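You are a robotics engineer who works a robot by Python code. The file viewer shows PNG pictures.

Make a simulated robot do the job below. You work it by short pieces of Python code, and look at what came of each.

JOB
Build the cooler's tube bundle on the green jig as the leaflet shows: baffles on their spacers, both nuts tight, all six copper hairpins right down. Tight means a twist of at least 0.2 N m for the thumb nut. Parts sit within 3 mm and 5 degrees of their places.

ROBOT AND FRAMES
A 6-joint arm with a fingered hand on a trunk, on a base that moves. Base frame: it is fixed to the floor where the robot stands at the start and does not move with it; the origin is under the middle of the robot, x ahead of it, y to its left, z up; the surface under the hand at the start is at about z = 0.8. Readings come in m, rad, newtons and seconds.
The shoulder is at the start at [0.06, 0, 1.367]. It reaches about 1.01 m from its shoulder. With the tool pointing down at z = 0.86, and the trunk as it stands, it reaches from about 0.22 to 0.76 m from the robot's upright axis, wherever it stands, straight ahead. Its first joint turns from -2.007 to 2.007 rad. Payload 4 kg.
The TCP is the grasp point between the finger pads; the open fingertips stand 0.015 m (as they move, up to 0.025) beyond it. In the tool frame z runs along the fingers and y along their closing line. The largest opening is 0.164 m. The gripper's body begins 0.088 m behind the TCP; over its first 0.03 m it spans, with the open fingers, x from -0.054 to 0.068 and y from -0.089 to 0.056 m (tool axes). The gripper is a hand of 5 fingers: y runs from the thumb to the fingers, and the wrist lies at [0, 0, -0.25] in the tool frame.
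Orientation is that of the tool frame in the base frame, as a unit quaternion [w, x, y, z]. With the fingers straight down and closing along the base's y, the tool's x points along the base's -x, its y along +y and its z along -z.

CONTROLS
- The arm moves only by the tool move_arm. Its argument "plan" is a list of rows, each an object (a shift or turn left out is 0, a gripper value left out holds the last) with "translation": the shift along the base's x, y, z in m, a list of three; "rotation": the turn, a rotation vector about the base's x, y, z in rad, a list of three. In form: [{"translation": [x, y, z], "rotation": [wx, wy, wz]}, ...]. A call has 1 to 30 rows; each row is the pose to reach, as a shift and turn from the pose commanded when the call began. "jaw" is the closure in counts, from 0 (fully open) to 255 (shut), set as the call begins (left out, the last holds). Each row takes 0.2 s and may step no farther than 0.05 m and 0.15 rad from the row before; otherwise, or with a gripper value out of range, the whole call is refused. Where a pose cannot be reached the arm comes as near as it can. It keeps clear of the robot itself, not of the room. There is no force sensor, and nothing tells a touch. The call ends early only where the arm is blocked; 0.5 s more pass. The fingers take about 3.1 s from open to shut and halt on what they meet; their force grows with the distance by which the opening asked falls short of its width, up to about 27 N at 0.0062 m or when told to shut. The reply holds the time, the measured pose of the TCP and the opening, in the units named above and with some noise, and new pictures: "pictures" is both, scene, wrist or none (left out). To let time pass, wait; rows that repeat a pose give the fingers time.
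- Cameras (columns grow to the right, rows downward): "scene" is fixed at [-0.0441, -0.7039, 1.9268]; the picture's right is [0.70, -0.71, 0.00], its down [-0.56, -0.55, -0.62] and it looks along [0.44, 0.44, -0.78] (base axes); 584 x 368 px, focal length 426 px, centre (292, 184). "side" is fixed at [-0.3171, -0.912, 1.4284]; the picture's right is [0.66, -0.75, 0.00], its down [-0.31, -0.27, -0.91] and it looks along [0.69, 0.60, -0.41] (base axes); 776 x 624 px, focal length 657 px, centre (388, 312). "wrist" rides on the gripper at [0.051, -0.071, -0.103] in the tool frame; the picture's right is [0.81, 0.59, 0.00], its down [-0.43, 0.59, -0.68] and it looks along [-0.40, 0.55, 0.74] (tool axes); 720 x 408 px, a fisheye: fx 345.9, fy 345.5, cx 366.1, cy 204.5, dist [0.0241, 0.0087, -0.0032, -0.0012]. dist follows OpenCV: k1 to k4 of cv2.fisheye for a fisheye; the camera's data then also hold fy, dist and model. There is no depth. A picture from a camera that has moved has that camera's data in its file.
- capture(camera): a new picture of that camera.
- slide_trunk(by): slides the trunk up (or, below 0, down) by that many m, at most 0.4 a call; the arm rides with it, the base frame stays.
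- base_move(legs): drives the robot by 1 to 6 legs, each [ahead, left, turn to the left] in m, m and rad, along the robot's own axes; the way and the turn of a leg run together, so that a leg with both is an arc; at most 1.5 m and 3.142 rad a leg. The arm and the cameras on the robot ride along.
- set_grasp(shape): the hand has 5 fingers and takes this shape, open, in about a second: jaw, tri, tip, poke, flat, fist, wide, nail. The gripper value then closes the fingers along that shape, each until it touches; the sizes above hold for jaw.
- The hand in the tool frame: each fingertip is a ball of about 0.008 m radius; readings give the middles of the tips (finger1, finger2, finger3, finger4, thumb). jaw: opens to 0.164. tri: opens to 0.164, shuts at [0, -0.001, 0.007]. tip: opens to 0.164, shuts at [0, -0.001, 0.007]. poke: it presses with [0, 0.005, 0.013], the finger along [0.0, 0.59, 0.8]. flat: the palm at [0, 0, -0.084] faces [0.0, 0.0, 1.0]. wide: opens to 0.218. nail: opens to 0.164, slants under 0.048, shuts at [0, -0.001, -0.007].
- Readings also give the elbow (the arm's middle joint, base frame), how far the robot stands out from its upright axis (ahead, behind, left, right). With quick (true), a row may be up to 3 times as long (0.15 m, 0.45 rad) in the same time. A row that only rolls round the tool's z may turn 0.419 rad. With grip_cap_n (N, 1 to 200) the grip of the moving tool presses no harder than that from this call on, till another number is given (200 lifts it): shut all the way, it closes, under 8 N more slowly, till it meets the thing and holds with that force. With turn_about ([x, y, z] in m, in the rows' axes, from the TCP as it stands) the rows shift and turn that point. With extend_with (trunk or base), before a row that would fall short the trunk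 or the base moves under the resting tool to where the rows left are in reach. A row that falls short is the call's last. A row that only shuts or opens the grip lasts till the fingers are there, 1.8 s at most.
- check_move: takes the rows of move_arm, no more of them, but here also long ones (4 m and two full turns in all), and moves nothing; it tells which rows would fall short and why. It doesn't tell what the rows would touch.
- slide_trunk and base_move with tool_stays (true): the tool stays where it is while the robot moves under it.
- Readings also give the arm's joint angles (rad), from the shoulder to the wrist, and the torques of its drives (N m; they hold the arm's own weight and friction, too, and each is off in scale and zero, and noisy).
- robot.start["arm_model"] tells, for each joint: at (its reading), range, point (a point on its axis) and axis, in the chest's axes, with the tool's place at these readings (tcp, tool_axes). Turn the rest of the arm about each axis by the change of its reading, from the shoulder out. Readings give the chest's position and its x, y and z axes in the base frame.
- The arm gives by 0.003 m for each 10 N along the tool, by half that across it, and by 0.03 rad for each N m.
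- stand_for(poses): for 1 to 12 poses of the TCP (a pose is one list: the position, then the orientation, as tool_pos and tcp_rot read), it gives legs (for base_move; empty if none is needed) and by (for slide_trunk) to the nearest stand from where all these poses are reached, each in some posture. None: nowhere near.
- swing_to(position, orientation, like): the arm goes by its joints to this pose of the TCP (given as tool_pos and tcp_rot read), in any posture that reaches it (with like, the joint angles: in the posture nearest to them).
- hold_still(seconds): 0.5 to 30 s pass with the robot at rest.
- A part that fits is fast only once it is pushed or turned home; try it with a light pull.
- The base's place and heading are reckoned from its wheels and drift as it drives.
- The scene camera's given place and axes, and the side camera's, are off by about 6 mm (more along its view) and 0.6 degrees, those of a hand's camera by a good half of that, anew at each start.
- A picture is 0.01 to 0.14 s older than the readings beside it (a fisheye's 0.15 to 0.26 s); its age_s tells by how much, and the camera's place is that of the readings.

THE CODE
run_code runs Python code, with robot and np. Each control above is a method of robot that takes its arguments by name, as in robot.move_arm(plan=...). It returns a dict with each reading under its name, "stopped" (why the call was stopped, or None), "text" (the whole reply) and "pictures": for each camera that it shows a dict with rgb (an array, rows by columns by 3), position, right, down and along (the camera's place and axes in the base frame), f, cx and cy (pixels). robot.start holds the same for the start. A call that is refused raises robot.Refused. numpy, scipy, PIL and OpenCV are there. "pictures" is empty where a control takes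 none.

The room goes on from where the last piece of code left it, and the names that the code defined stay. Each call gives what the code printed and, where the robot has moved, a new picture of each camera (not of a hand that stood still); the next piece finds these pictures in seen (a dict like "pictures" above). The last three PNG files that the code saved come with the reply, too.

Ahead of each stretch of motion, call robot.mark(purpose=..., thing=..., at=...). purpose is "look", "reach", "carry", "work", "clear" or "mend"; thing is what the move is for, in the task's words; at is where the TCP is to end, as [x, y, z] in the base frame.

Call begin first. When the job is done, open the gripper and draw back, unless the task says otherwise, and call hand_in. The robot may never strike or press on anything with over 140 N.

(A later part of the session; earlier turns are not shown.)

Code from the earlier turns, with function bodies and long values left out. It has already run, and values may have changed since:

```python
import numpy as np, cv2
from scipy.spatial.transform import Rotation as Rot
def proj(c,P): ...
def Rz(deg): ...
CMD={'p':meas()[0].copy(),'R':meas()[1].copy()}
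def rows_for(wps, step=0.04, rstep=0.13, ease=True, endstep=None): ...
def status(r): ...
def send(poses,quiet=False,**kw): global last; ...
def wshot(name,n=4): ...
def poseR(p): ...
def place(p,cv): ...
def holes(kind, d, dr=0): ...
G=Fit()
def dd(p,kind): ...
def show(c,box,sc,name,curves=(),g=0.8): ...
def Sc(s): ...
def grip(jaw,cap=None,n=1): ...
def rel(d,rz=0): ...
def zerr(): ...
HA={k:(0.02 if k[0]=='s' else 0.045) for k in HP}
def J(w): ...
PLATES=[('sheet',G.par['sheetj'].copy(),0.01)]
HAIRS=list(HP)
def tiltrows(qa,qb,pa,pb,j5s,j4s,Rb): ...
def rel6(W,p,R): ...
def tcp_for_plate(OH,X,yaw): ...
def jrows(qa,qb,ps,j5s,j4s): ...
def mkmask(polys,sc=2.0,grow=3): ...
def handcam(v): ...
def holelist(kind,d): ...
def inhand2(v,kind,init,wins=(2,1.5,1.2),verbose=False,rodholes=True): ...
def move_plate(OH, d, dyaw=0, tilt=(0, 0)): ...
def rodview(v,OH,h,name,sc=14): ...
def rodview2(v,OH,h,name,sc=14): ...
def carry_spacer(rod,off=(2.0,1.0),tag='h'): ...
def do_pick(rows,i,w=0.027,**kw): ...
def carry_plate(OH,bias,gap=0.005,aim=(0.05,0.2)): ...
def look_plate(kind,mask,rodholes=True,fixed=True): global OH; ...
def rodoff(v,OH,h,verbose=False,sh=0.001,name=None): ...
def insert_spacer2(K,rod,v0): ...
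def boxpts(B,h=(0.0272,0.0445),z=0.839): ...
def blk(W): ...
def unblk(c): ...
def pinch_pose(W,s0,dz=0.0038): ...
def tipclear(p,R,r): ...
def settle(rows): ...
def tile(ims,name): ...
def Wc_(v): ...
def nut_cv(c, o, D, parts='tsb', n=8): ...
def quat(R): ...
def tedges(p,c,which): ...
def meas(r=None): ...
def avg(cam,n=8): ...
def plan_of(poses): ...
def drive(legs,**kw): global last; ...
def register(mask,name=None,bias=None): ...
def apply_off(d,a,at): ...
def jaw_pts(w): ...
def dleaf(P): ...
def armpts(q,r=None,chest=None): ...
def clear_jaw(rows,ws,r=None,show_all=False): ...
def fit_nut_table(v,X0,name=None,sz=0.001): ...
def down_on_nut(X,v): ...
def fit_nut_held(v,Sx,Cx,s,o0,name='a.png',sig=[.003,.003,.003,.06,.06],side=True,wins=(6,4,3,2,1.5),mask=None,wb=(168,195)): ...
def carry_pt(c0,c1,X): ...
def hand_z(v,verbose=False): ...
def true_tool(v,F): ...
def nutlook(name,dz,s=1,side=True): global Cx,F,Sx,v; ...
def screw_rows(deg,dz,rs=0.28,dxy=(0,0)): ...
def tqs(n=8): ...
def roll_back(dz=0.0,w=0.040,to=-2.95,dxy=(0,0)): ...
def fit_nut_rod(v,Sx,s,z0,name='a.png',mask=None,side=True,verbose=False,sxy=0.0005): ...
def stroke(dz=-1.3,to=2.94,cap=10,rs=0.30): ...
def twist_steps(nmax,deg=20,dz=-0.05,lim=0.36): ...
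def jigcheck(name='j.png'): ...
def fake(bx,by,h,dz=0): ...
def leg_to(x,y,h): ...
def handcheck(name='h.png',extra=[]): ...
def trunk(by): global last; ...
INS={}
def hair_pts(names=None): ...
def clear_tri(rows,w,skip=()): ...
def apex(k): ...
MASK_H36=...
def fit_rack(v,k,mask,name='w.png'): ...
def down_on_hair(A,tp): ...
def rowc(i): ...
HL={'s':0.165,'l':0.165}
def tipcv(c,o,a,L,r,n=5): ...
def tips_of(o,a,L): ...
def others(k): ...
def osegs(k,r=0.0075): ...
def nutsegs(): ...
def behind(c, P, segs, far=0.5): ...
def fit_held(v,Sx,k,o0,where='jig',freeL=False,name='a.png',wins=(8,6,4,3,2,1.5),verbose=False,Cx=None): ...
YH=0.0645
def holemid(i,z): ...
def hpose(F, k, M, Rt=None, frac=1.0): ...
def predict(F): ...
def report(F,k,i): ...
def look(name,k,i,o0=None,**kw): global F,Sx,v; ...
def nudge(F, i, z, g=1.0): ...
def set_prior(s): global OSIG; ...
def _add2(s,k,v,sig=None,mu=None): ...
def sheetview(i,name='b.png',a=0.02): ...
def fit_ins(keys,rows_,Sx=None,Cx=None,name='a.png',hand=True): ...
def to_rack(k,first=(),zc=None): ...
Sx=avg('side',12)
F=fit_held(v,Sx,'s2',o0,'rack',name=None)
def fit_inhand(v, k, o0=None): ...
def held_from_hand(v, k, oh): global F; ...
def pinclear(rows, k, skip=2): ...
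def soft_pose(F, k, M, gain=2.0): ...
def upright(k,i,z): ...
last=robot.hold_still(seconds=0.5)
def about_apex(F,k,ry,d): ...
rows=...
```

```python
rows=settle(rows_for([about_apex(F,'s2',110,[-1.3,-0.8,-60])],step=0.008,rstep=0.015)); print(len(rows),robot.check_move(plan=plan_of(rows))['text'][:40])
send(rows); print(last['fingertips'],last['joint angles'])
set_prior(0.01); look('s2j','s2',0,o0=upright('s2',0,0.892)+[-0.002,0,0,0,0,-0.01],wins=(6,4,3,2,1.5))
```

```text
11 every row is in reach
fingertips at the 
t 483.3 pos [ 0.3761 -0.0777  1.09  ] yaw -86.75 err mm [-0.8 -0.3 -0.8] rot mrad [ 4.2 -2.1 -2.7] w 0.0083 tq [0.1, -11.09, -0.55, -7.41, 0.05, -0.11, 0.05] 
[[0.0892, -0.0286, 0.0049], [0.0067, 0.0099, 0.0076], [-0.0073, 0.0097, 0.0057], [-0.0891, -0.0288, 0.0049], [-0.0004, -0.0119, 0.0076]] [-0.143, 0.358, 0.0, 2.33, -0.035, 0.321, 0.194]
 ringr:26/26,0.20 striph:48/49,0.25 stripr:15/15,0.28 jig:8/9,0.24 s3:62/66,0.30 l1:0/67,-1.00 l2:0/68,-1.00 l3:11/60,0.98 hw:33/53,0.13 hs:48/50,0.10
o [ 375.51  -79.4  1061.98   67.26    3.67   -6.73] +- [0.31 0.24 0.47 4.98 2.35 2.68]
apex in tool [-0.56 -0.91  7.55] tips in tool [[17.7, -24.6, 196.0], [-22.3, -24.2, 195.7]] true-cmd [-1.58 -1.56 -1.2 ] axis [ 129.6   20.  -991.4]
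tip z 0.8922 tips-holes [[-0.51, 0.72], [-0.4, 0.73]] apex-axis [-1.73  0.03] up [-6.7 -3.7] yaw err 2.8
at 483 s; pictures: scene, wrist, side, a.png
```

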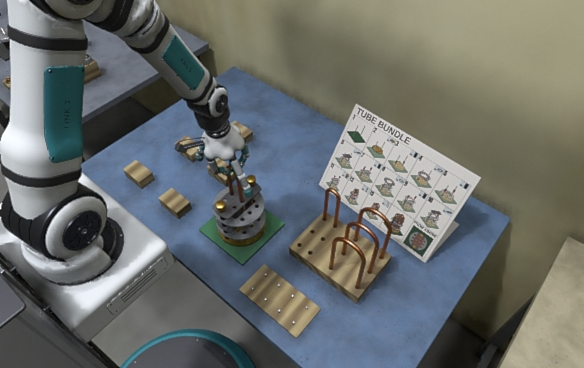

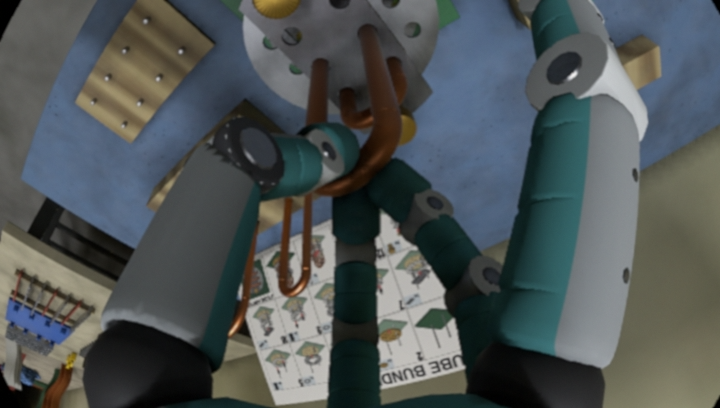

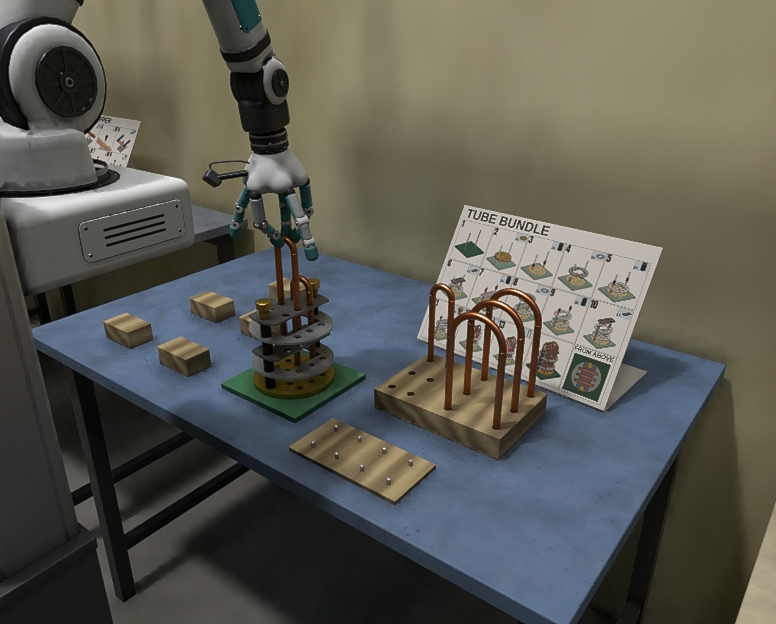

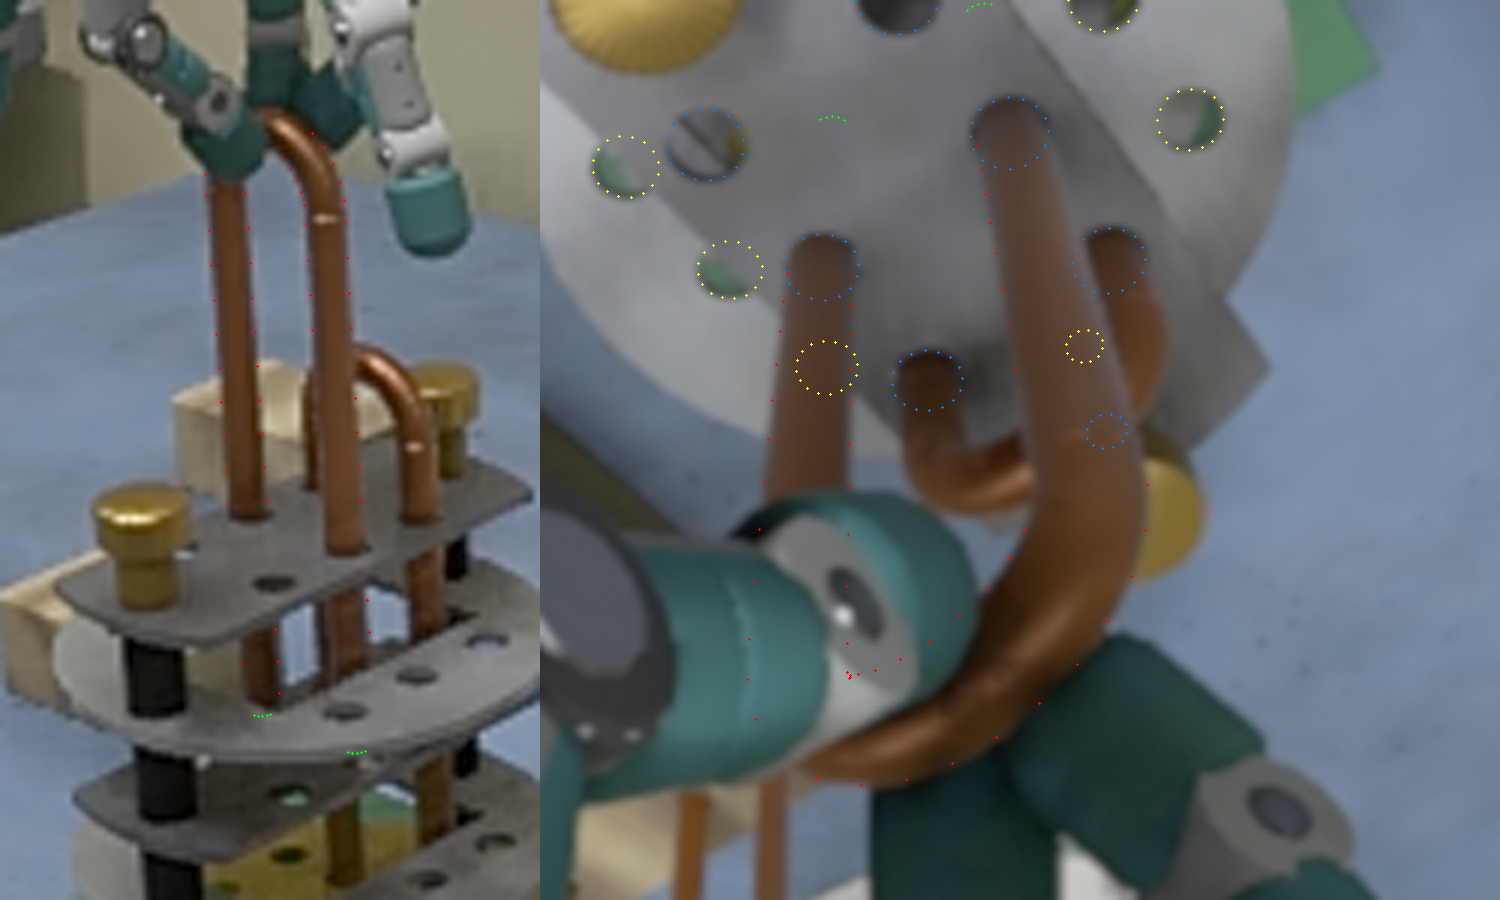

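```python
send(settle([rel([-0.2,-0.5,-2.5]),rel([-0.2,-0.5,-5.5]),rel([-0.2,-0.5,-8.5])])); print(last['fingertips'])
set_prior(0.005); look('s2k','s2',0,wins=(5,4,3,2,1.5))
```

```text
t 484.5 pos [ 0.378  -0.08    1.0802] yaw -86.76 err mm [ 1.3 -2.1 -2.1] rot mrad [ 2.7 -0.8 -2.8] w 0.0083 tq [0.5, -11.42, -0.63, -6.36, -0.06, -0.13, -0.13] 
[[0.0892, -0.0286, 0.0049], [0.0067, 0.0099, 0.0076], [-0.0073, 0.0097, 0.0057], [-0.0891, -0.0288, 0.0049], [-0.0004, -0.0119, 0.0076]]
ringr:25/26,0.11 striph:45/51,0.15 stripr:13/16,0.41 jig:8/10,0.19 s3:64/67,0.36 l1:0/67,-1.00 l2:0/68,-1.00 l3:12/60,0.96 hw:29/49,0.17 hs:43/45,0.13
o [ 375.71  -80.32 1053.71   66.51   -0.35   -6.69] +- [0.32 0.23 0.49 5.08 2.37 2.69]
apex in tool [-0.72 -1.05  6.86] tips in tool [[16.7, -24.9, 195.4], [-23.3, -24.5, 194.9]] true-cmd [-0.96 -1.73 -1.63] axis [ 130.2   20.5 -991.3]
tip z 0.8839 tips-holes [[-0.3, -0.88], [-0.22, -0.87]] apex-axis [-1.53 -0.81] up [-6.7  0.4] yaw err 2.0
at 485 s; pictures: scene, wrist, side, a.png
```

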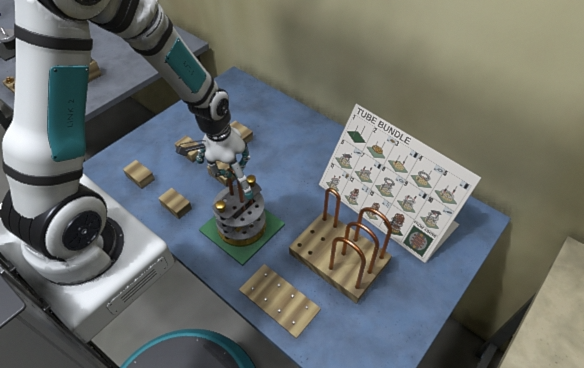

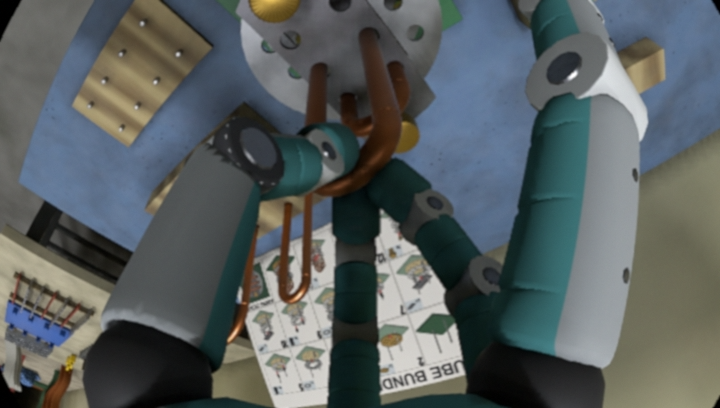

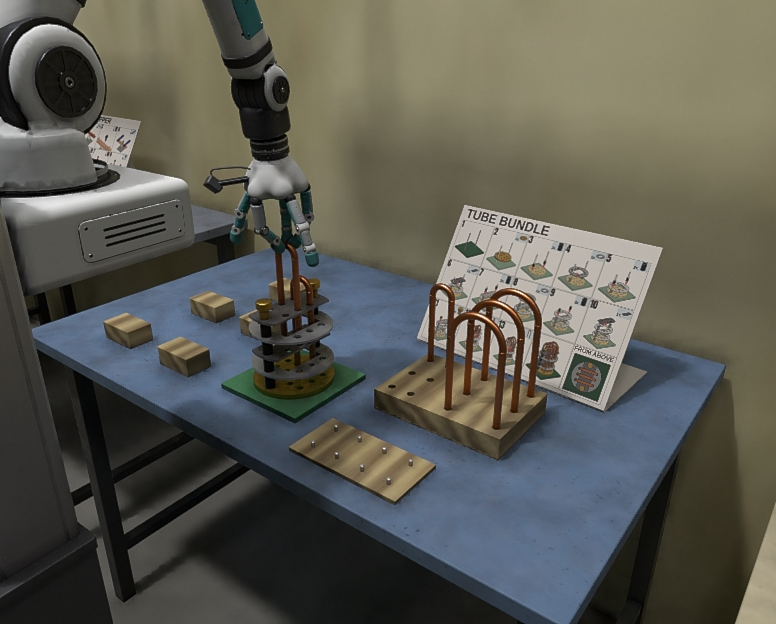

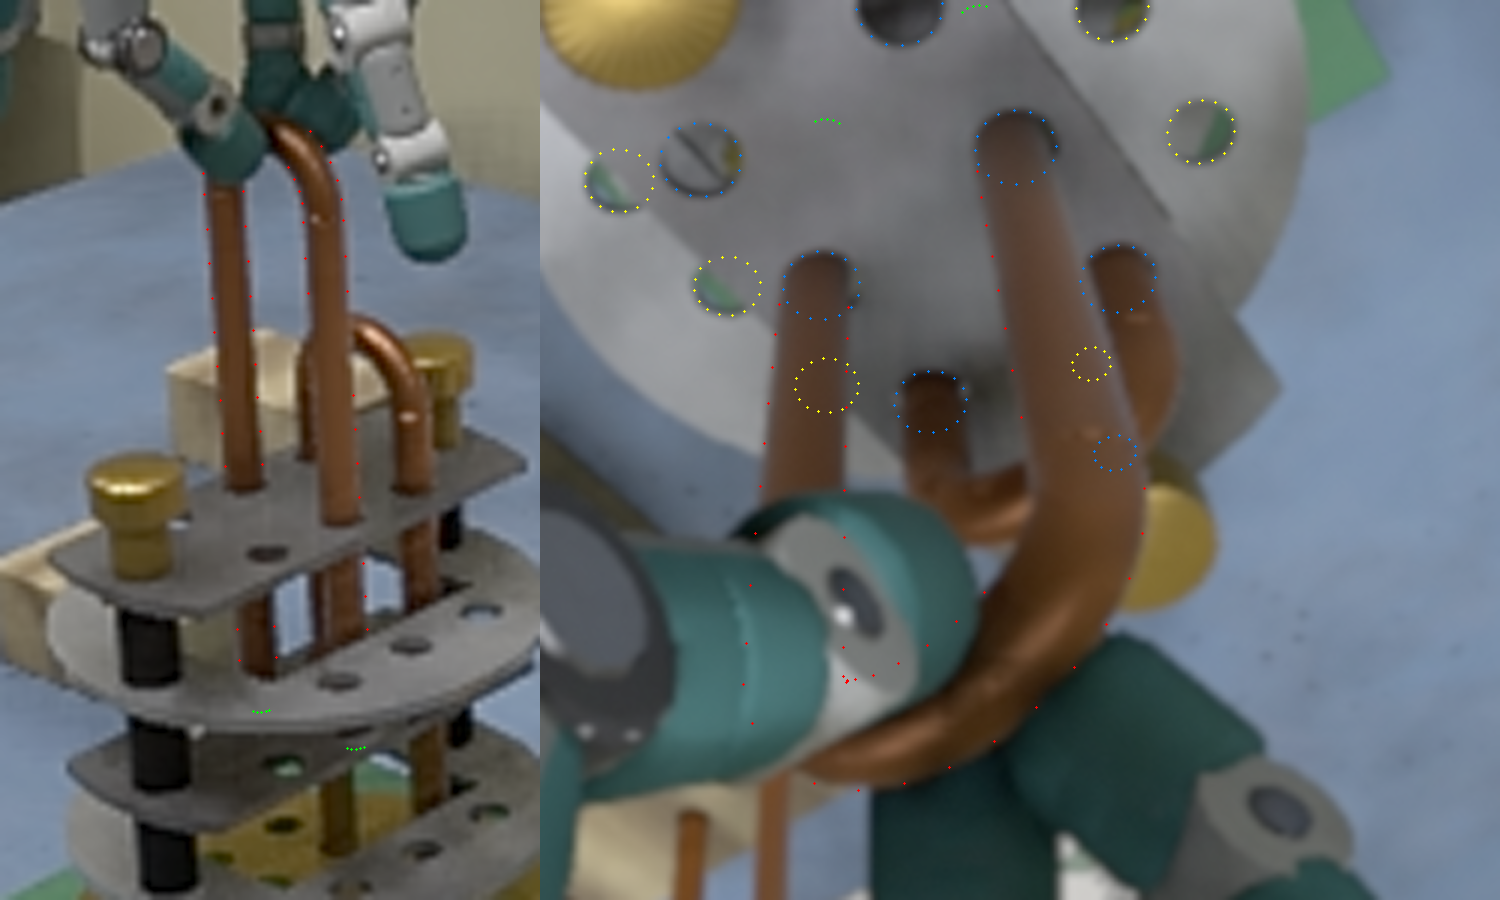

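```python
rows=settle(rows_for([about_apex(F,'s2',95,[0.1,0.6,-59.5])],step=0.009,rstep=0.015)); print(len(rows))
send(rows); print(last['fingertips'],last['joint angles'])
set_prior(0.005); look('s2l','s2',0,o0=upright('s2',0,0.8245)+[-0.0012,0,0,0,0,-0.003],wins=(5,4,3,2,1.5))
def sheetzoom(i,k,name='b.png'):
    c=Sc(Sx); u=proj(c,holemid(i,0.83)).astype(int); w=25 if HA[k]<0.03 else 40
    show(c,(u[0]-w,u[1]-24,u[0]+w,u[1]+22),18 if w==25 else 14,name,[place(PLATES[0][1],holes('sheet',dd(G.par,'sheet')))[0],tipcv(c,F.par['o'],HA[k],HL[k[0]],0.0047)[0]],0.6)
sheetzoom(0,'s2')
```

```text
10
t 487.0 pos [ 0.3787 -0.0794  1.0204] yaw -86.86 err mm [ 1.3 -2.1 -2.3] rot mrad [ 7.5 -0.8 -4.2] w 0.0087 tq [-0.21, -12.72, -0.3, -5.91, 0.02, 0.43, -0.12] 
[[0.0892, -0.0286, 0.0049], [0.0069, 0.0082, 0.0065], [-0.0073, 0.0097, 0.0057], [-0.0891, -0.0288, 0.0049], [-0.0004, -0.0119, 0.0076]] [-0.131, 0.583, 0.0, 2.225, 0.019, 0.297, 0.134]
ingr:19/27,0.13 striph:48/52,0.27 stripr:18/18,0.43 jig:14/14,0.18 s3:67/68,0.24 l1:0/66,-1.00 l2:0/68,-1.00 l3:28/61,0.85 hw:13/31,0.55 hs:28/28,0.17
o [375.45 -80.15 992.12  64.09  -2.08  -7.33] +- [0.4  0.26 0.64 9.31 3.89 3.41]
apex in tool [-0.54 -0.57  8.67] tips in tool [[16.6, -5.8, 198.7], [-23.4, -5.5, 198.1]] true-cmd [-1.84 -2.35 -1.93] axis [  33.3   14.5 -999.3]
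tip z 0.8223 tips-holes [[-0.4, -1.0], [-0.41, -1.0]] apex-axis [-1.8  -0.61] up [-7.3  2.1] yaw err -0.4
at 487 s; pictures: scene, wrist, side, a.png, b.png
```

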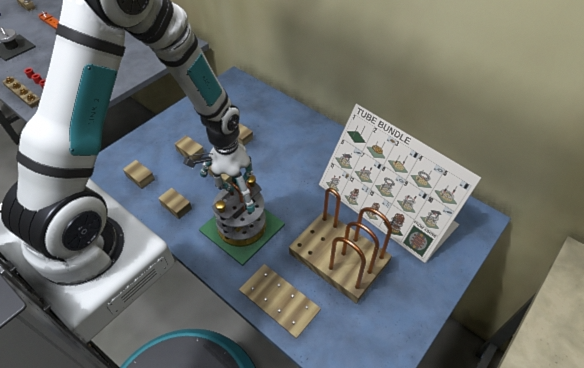

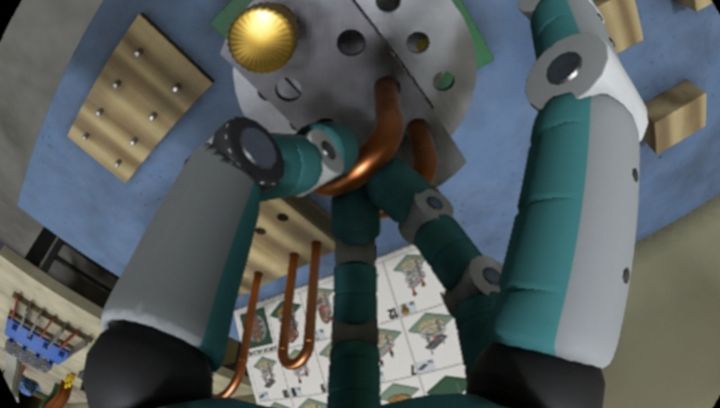

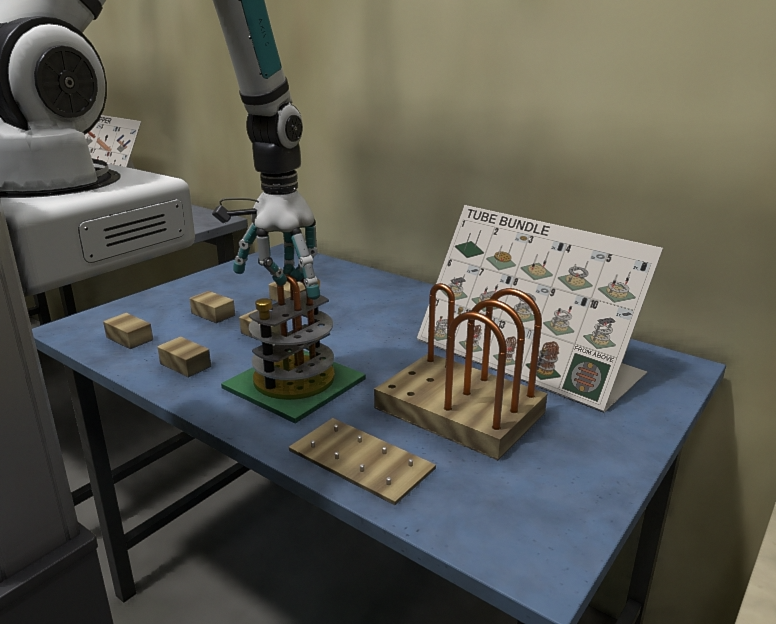

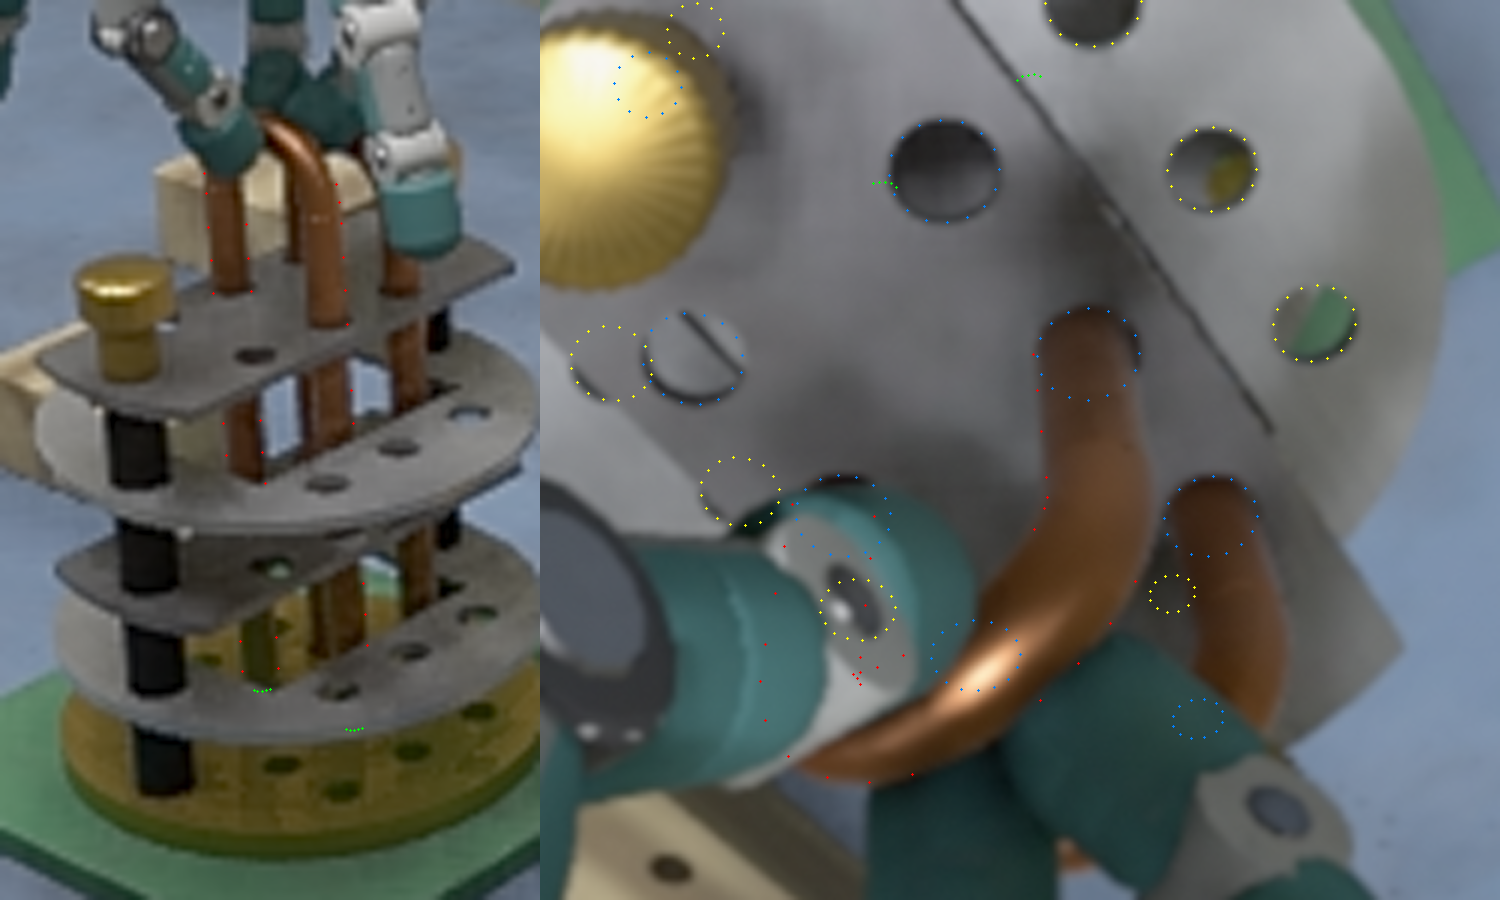

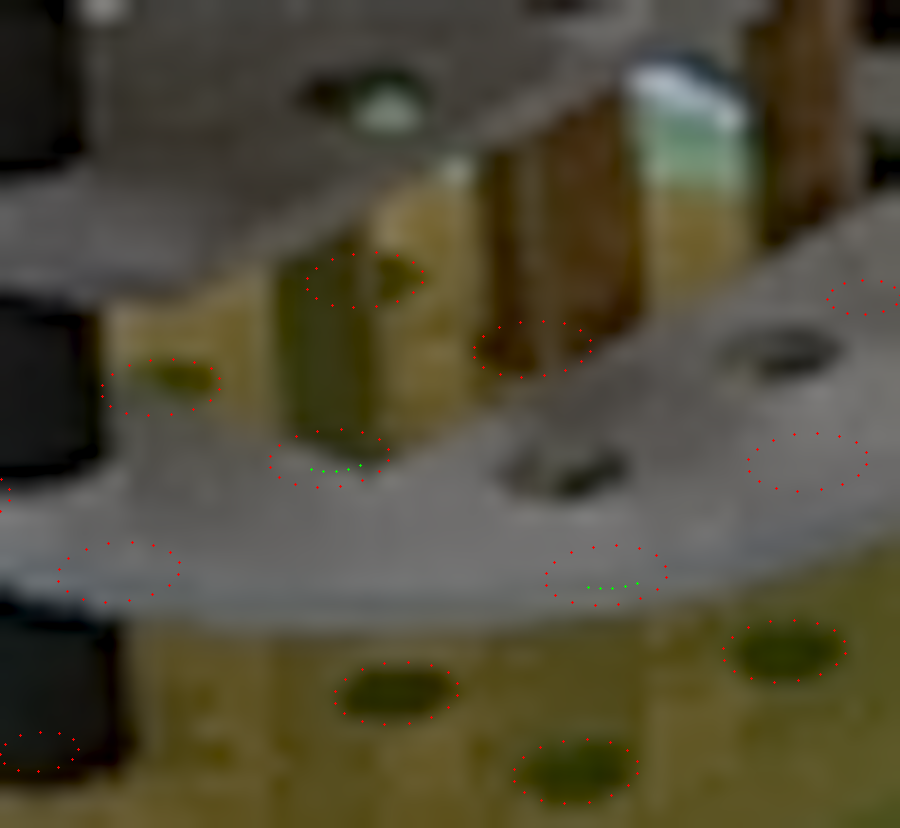

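```python
send(settle([rel([0.2,0.7,-1.0]),rel([0.2,0.7,-3.8]),rel([0.2,0.7,-6.5])])); print(last['fingertips'])
look('s2m','s2',0,wins=(5,4,3,2,1.5))
```

```text
t 488.1 pos [ 0.3781 -0.0787  1.0155] yaw -86.86 err mm [ 0.5 -2.1 -0.7] rot mrad [ 7.5 -0.8 -4.2] w 0.0088 tq [0.04, -12.9, -0.61, -5.09, 0.01, 0.29, -0.03] 
[[0.0892, -0.0286, 0.0049], [0.0069, 0.0082, 0.0065], [-0.0073, 0.0097, 0.0057], [-0.0891, -0.0288, 0.0049], [-0.0004, -0.0119, 0.0076]]
ingr:19/28,0.11 striph:45/55,0.18 stripr:17/18,0.74 jig:13/13,0.13 s3:68/68,0.27 l1:0/66,-1.00 l2:0/68,-1.00 l3:29/59,0.69 hw:13/28,0.31 hs:26/26,0.16
o [375.71 -79.59 987.34  57.99  -3.61  -7.91] +- [0.4  0.24 0.63 9.2  3.81 3.49]
apex in tool [-0.87 -0.93  7.92] tips in tool [[16.0, -6.2, 197.9], [-24.0, -6.2, 197.3]] true-cmd [-1.45 -2.11 -0.94] axis [  34.6   14.4 -999.3]
tip z 0.8176 tips-holes [[0.08, -0.69], [-0.18, -0.71]] apex-axis [-1.55 -0.02] up [-7.9  3.6] yaw err -6.5
at 488 s; pictures: scene, wrist, side, a.png
```

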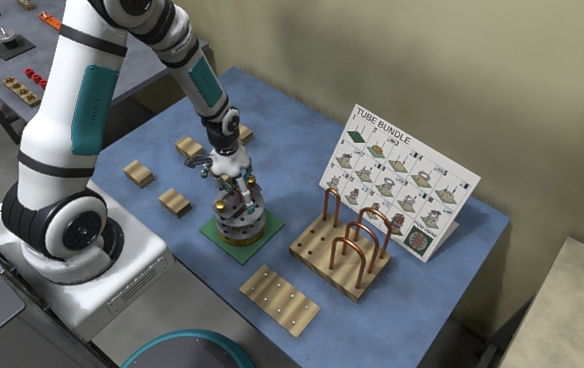

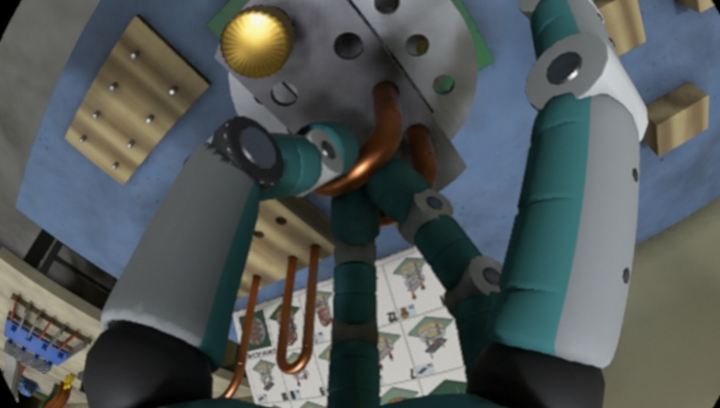

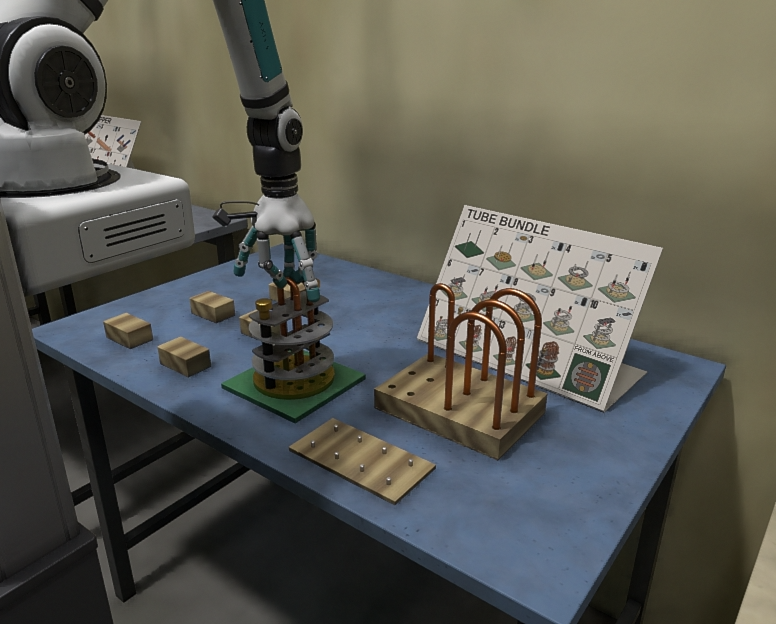

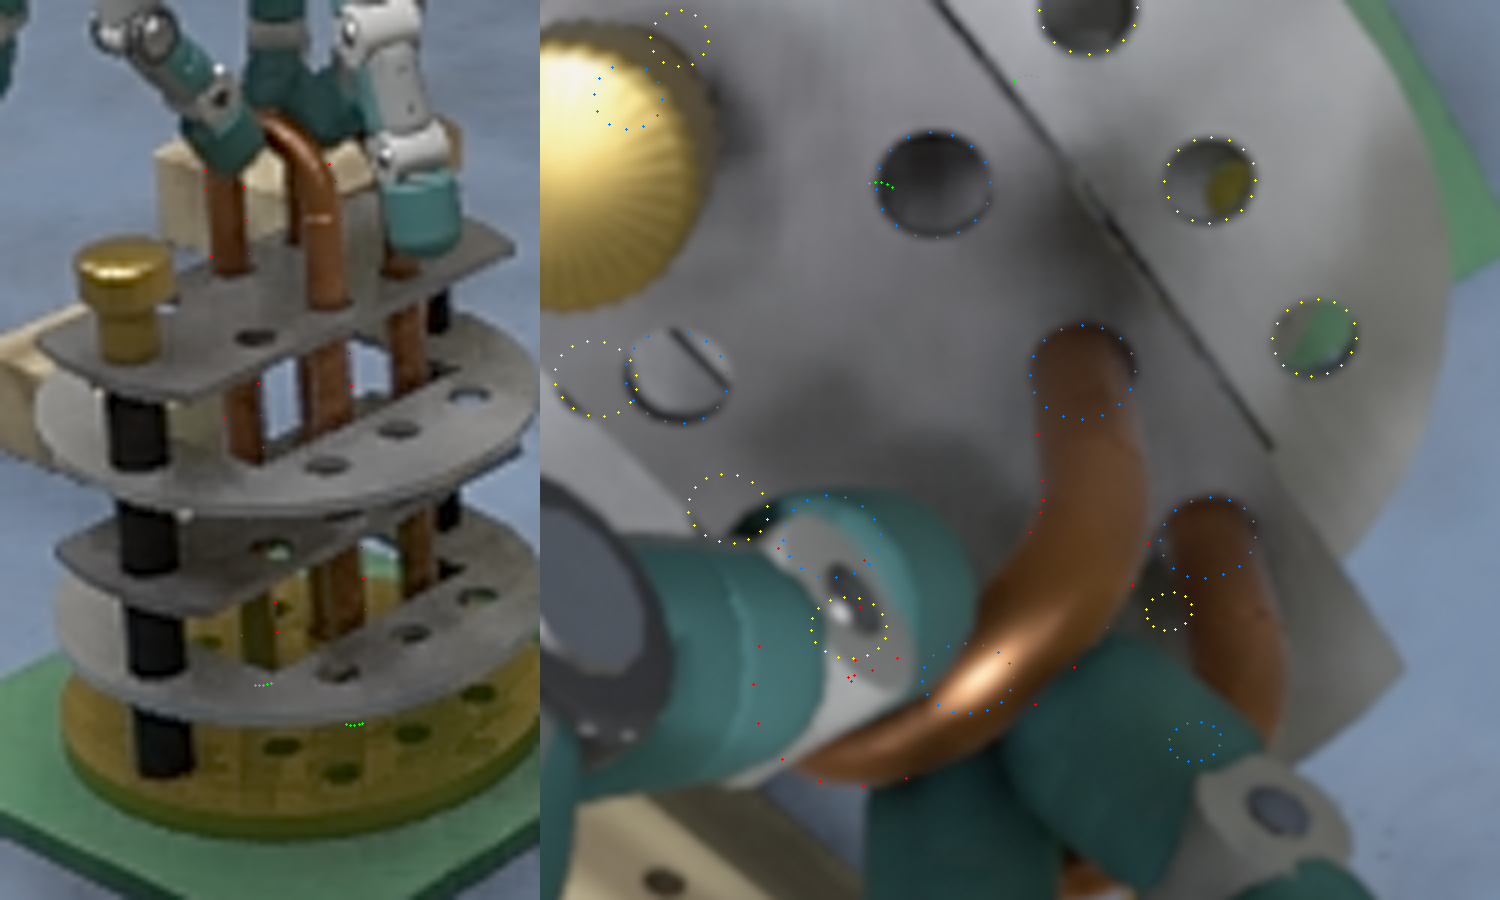

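```python
robot.mark(purpose='work',thing='small copper hairpin',at=[float(x) for x in CMD['p']+[0,0,-0.0088]])
send(settle([rel([0.3,0.1,-3.0]),rel([0.5,0.2,-6.2]),rel([0.5,0.2,-8.8])])); print(last['fingertips'],zerr())
look('s2n','s2',0,o0=upright('s2',0,0.8108)+[-0.001,0,0,0,0,-0.004],wins=(5,4,3,2,1.5))
```

```text
t 489.2 pos [ 0.379  -0.0782  1.0104] yaw -86.78 err mm [ 0.9 -1.8  3. ] rot mrad [ 7.4 -0.8 -2.7] w 0.0093 tq [0.69, -10.33, -0.49, -4.15, -0.14, -0.18, -0.06] 
[[0.0892, -0.0286, 0.0049], [0.0044, 0.0084, 0.0053], [-0.0057, 0.0091, 0.0055], [-0.0891, -0.0288, 0.0049], [0.0005, -0.0065, 0.0041]] 2.960218797239067
ingr:19/28,0.20 striph:47/58,0.25 stripr:16/17,0.71 jig:13/13,0.17 s3:67/68,0.22 l1:0/66,-1.00 l2:0/68,-1.00 l3:28/57,0.90 hw:11/25,0.63 hs:28/28,0.16
o [377.33 -79.69 980.99  64.18   2.03  -0.38] +- [ 0.38  0.24  0.57 10.09  4.26  3.82]
apex in tool [-1.56  0.21  9.77] tips in tool [[16.5, -6.3, 199.7], [-23.5, -6.0, 199.3]] true-cmd [-1.4  -1.91  3.32] axis [  33.4   14.  -999.3]
tip z 0.8112 tips-holes [[0.3, 0.16], [0.29, 0.16]] apex-axis [ 0.22 -0.23] up [-0.4 -2. ] yaw err -0.3
at 489 s; pictures: scene, wrist, side, a.png
```

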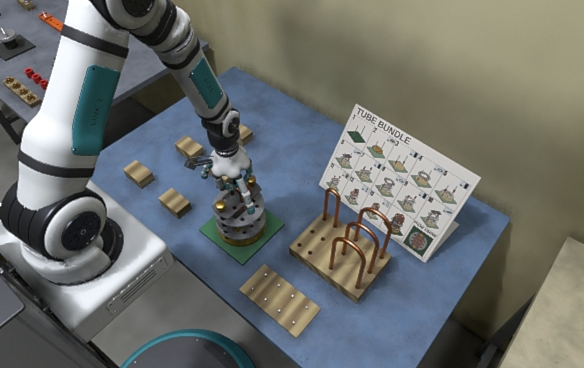

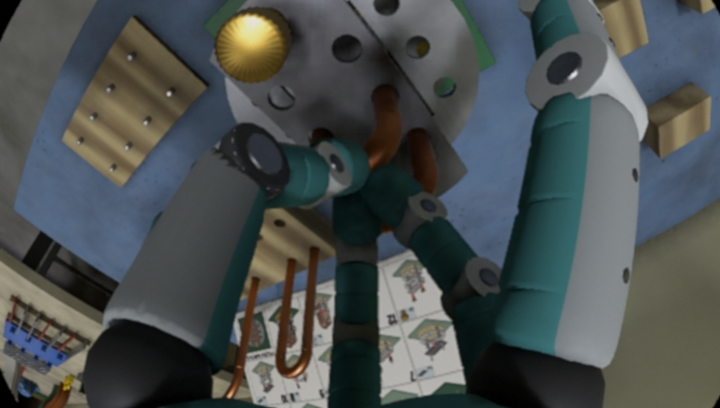

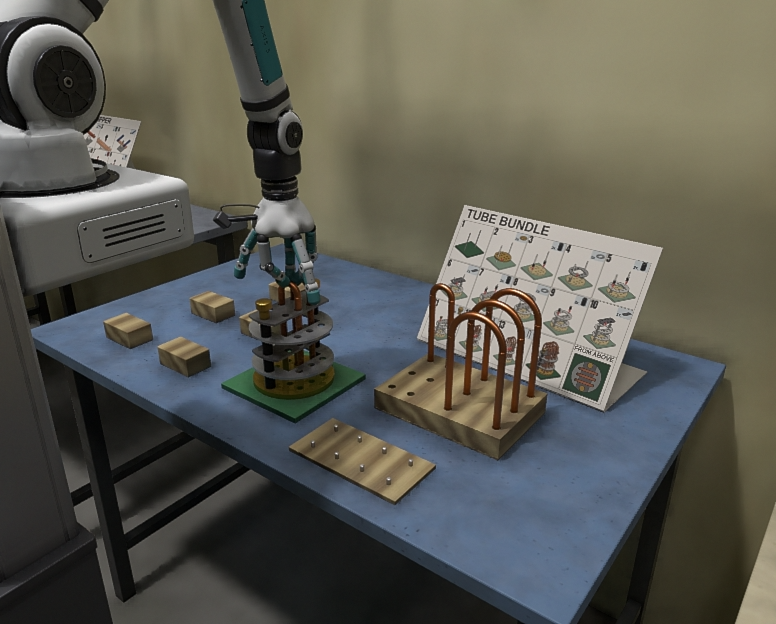

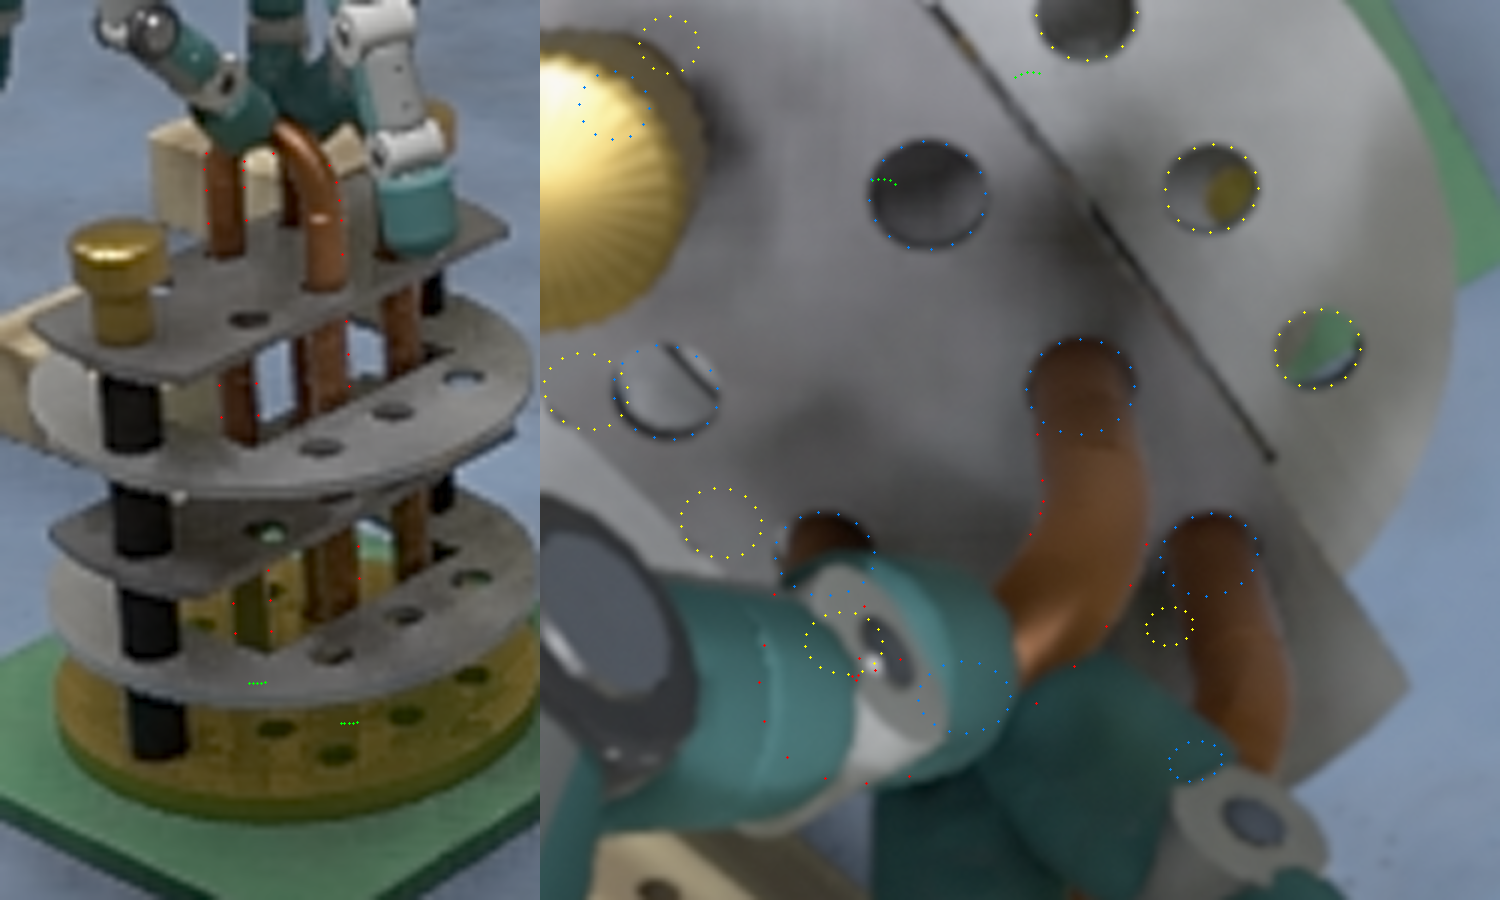

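```python
INS['s2']=upright('s2',0,0.8108); HAIRS.remove('s2')
GOFF=np.array([0.0004,-0.0014,0.0064]); RACKOFF=np.array([-0.0002,-0.0025,-0.001])
rows,A1=to_rack('s3',first=[(CMD['p']+[0,0,0.016],CMD['R'],0.012)],zc=1.05)
robot.mark(purpose='clear',thing='small copper hairpin',at=[float(x) for x in rows[3][0]])
robot.mark(purpose='reach',thing='small copper hairpin',at=[float(A1[0]),float(A1[1]),1.0])
send(rows,jaw=J(0.036)); print(last['fingertips'])
v=wshot('s3a',6); F,A,tp,tR=fit_rack(v,'s3',MASK_H36,name=None)
Fi=fit_ins(['s1','s2'],[1,0])
```

```text
15
{'leaf': (174.6, 12), 'stack': (68.1, 0), 'nuts': (42.1, 0), 'hair': (23.0, 12)}
{'leaf': (159.8, 0), 'stack': (95.7, 0), 'nuts': (102.3, 0), 'hair': (8.4, 0)}
t 493.0 pos [ 0.5613 -0.2793  1.0291] yaw -86.30 err mm [-0.6 -2.8 -1.5] rot mrad [ 2.6  5.7 -2.5] w 0.0354 tq [-0.68, -18.07, -0.44, -9.44, 0.04, 0.06, 0.01] 
[[0.1133, -0.037, -0.0111], [0.0154, 0.0205, 0.0057], [-0.0151, 0.021, 0.0072], [-0.1119, -0.0369, -0.0109], [0.0001, -0.0259, 0.007]]
s3:46/66,0.15 l1:64/66,0.12 l2:23/52,0.53 l3:5/66,1.05
n [ 0.32  1.94 -1.38 -0.01 -0.42 -1.3 ] +- [2.3  2.38 2.1  0.58 0.54 0.61]
hr [5.62] +- [0.04]
apex [ 0.5604 -0.2786  0.9932] apex-tool [ -1.24   0.56 -35.68] true-cmd [-0.16 -2.7  -1.73] hair yaw 3.7967085220706234 tilt [0.4335 0.2998] tool yaw -86.07133099242944 axis [  -5.0843    7.8017 -999.9566]
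s1s:42/42,0.15 s1c:46/49,0.48 s2s:37/37,0.17 s2c:42/44,0.21
hr [5.55] +- [0.09]
s1 [407.19 -77.6  980.55  65.35  -0.07  -0.03] +- [0.5  0.59 0.4  8.27 3.98 3.9 ]
s2 [376.61 -79.04 980.97  72.25   0.17   0.29] +- [0.49 0.6  0.45 7.63 3.97 3.9 ]
at 493 s; pictures: scene, wrist, side, a.png
```

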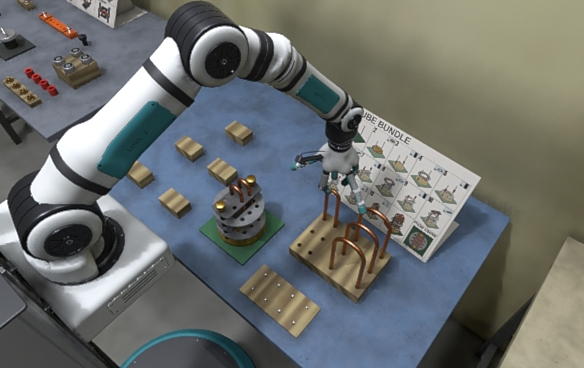

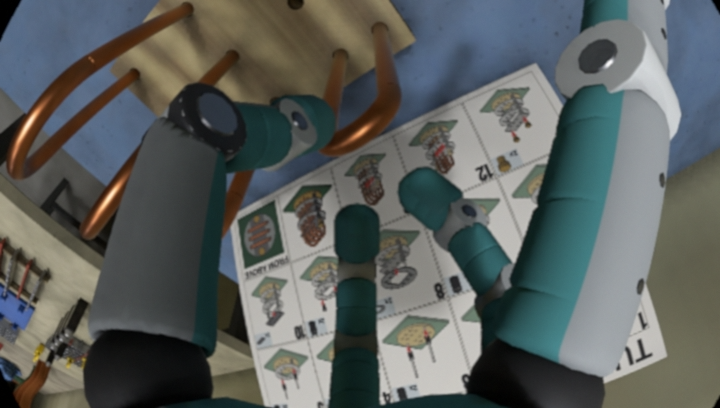

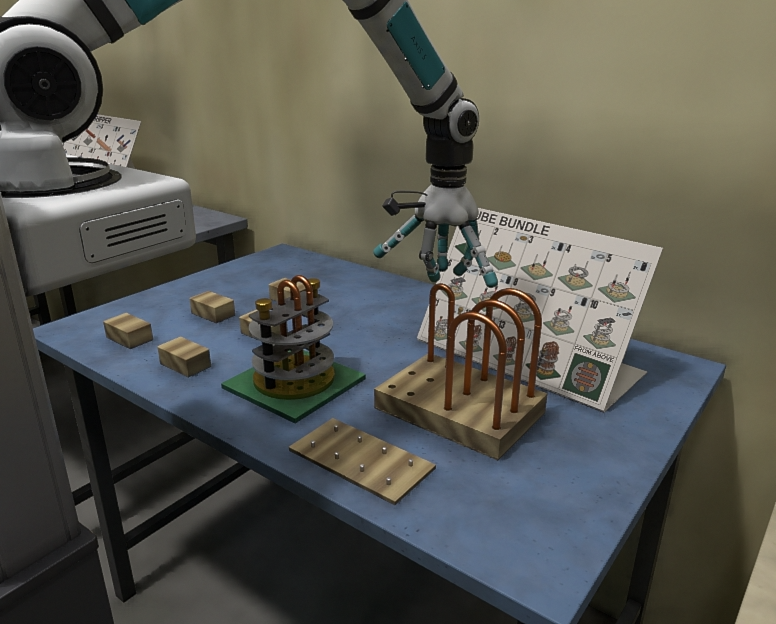

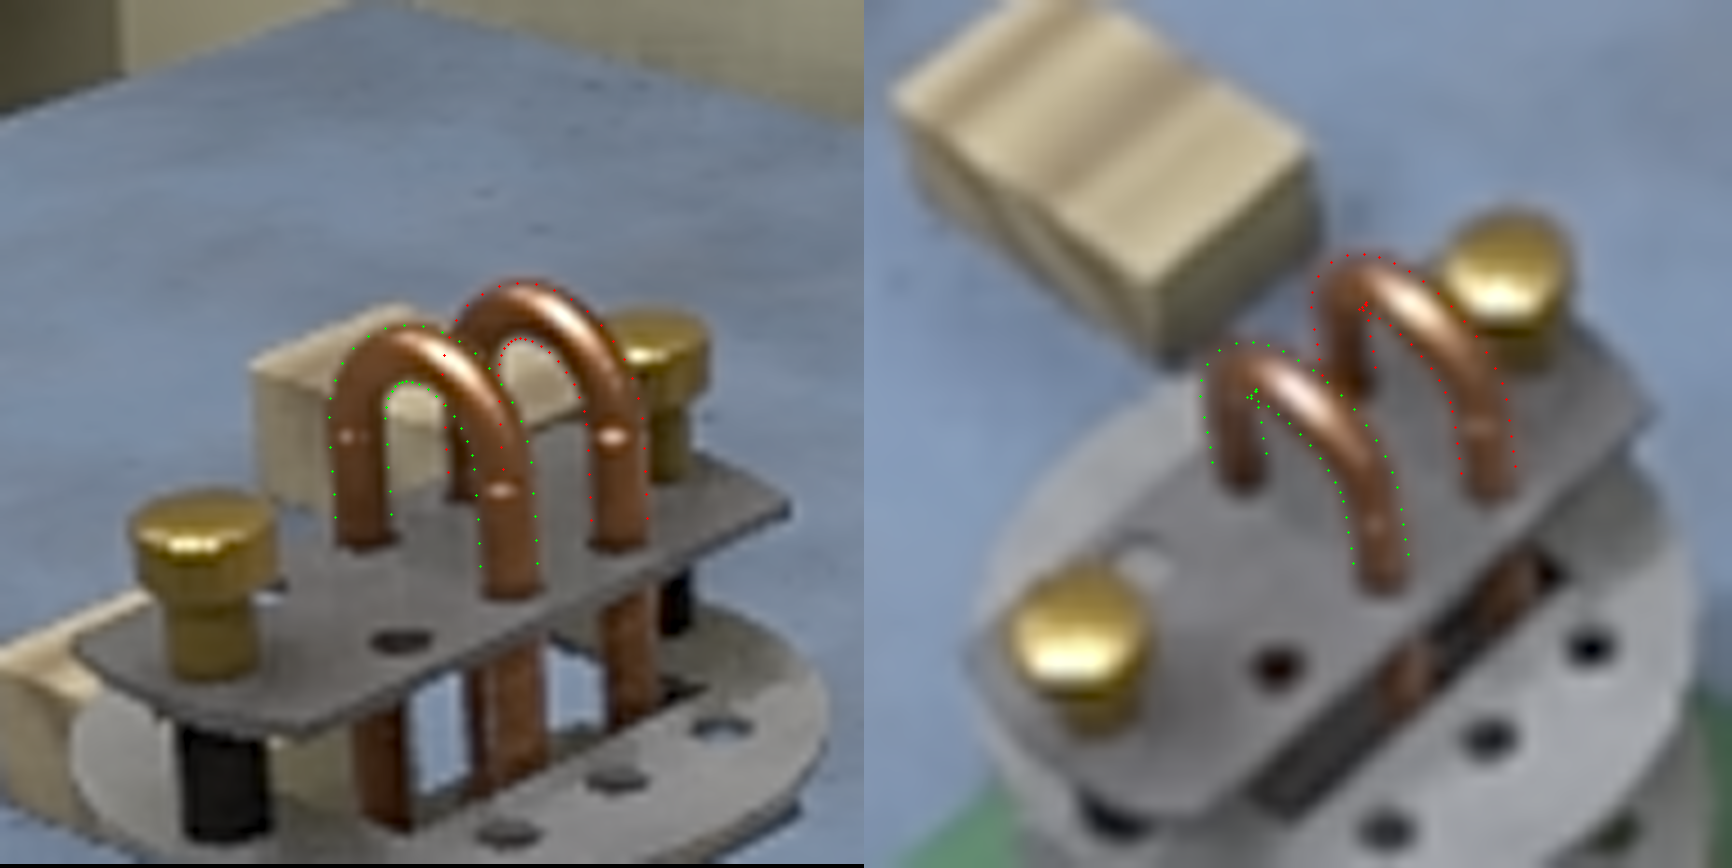

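```python
INS['s2']=Fi.par['s2'].copy(); INS['s1']=Fi.par['s1'].copy()
down_on_hair(A,tp)
v=wshot('s3b',6); F,A,tp,tR=fit_rack(v,'s3',MASK_H36,name=None); a_t=tR.T@(A-tp); print('apex in tool',a_t*1e3)
if np.abs(a_t-GOFF).max()<0.0016:
    grip(255,cap=15)
    v=wshot('s3c',6); oh=fit_inhand(v,'s3',np.array([0.0,0.001,-0.024,np.pi/2,0,0]))
```

```text
t 494.5 pos [ 0.5629 -0.279   1.0003] yaw -86.30 err mm [ 0.8 -2.8 -1. ] rot mrad [ 2.6  5.7 -2.5] w 0.0354 tq [-0.21, -18.49, -0.14, -9.73, -0.14, 0.25, -0.03] 
s3:53/66,0.20 l1:52/53,0.11 l2:25/54,0.33 l3:4/66,0.95
n [ 2.27  1.87 -1.93  0.54  0.15 -0.58] +- [2.28 2.23 2.17 0.51 0.48 0.53]
hr [5.66] +- [0.04]
apex [ 0.5604 -0.2785  0.9933] apex-tool [-0.84  0.07 -6.94] true-cmd [-0.74 -2.4  -1.14] hair yaw 3.7897453067559477 tilt [-0.3965  0.2266] tool yaw -86.04512296064323 axis [  -4.9761    9.2427 -999.9449]
apex in tool [ 0.0614 -0.8056  6.9402]
t 496.0 pos [ 0.5631 -0.2788  1.0001] yaw -86.30 err mm [ 1.  -2.6 -1.2] rot mrad [ 2.6  5.7 -2.5] w 0.009 tq [0.23, -18.01, -0.51, -9.4, 0.0, 0.04, -0.1] 
tips [[0.1125, -0.0356, -0.0099], [0.0074, 0.0097, 0.0067], [-0.0072, 0.0099, 0.0073], [-0.1112, -0.0359, -0.0099], [0.0002, -0.0137, 0.0069]] radii [0.118  0.0122 0.0122 0.1169 0.0137]
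h:51/78,0.44 apex in tool [-0.16 -2.59  6.26] [1585.2  -11.2   12.6]
at 496 s; pictures: scene, wrist, side
```

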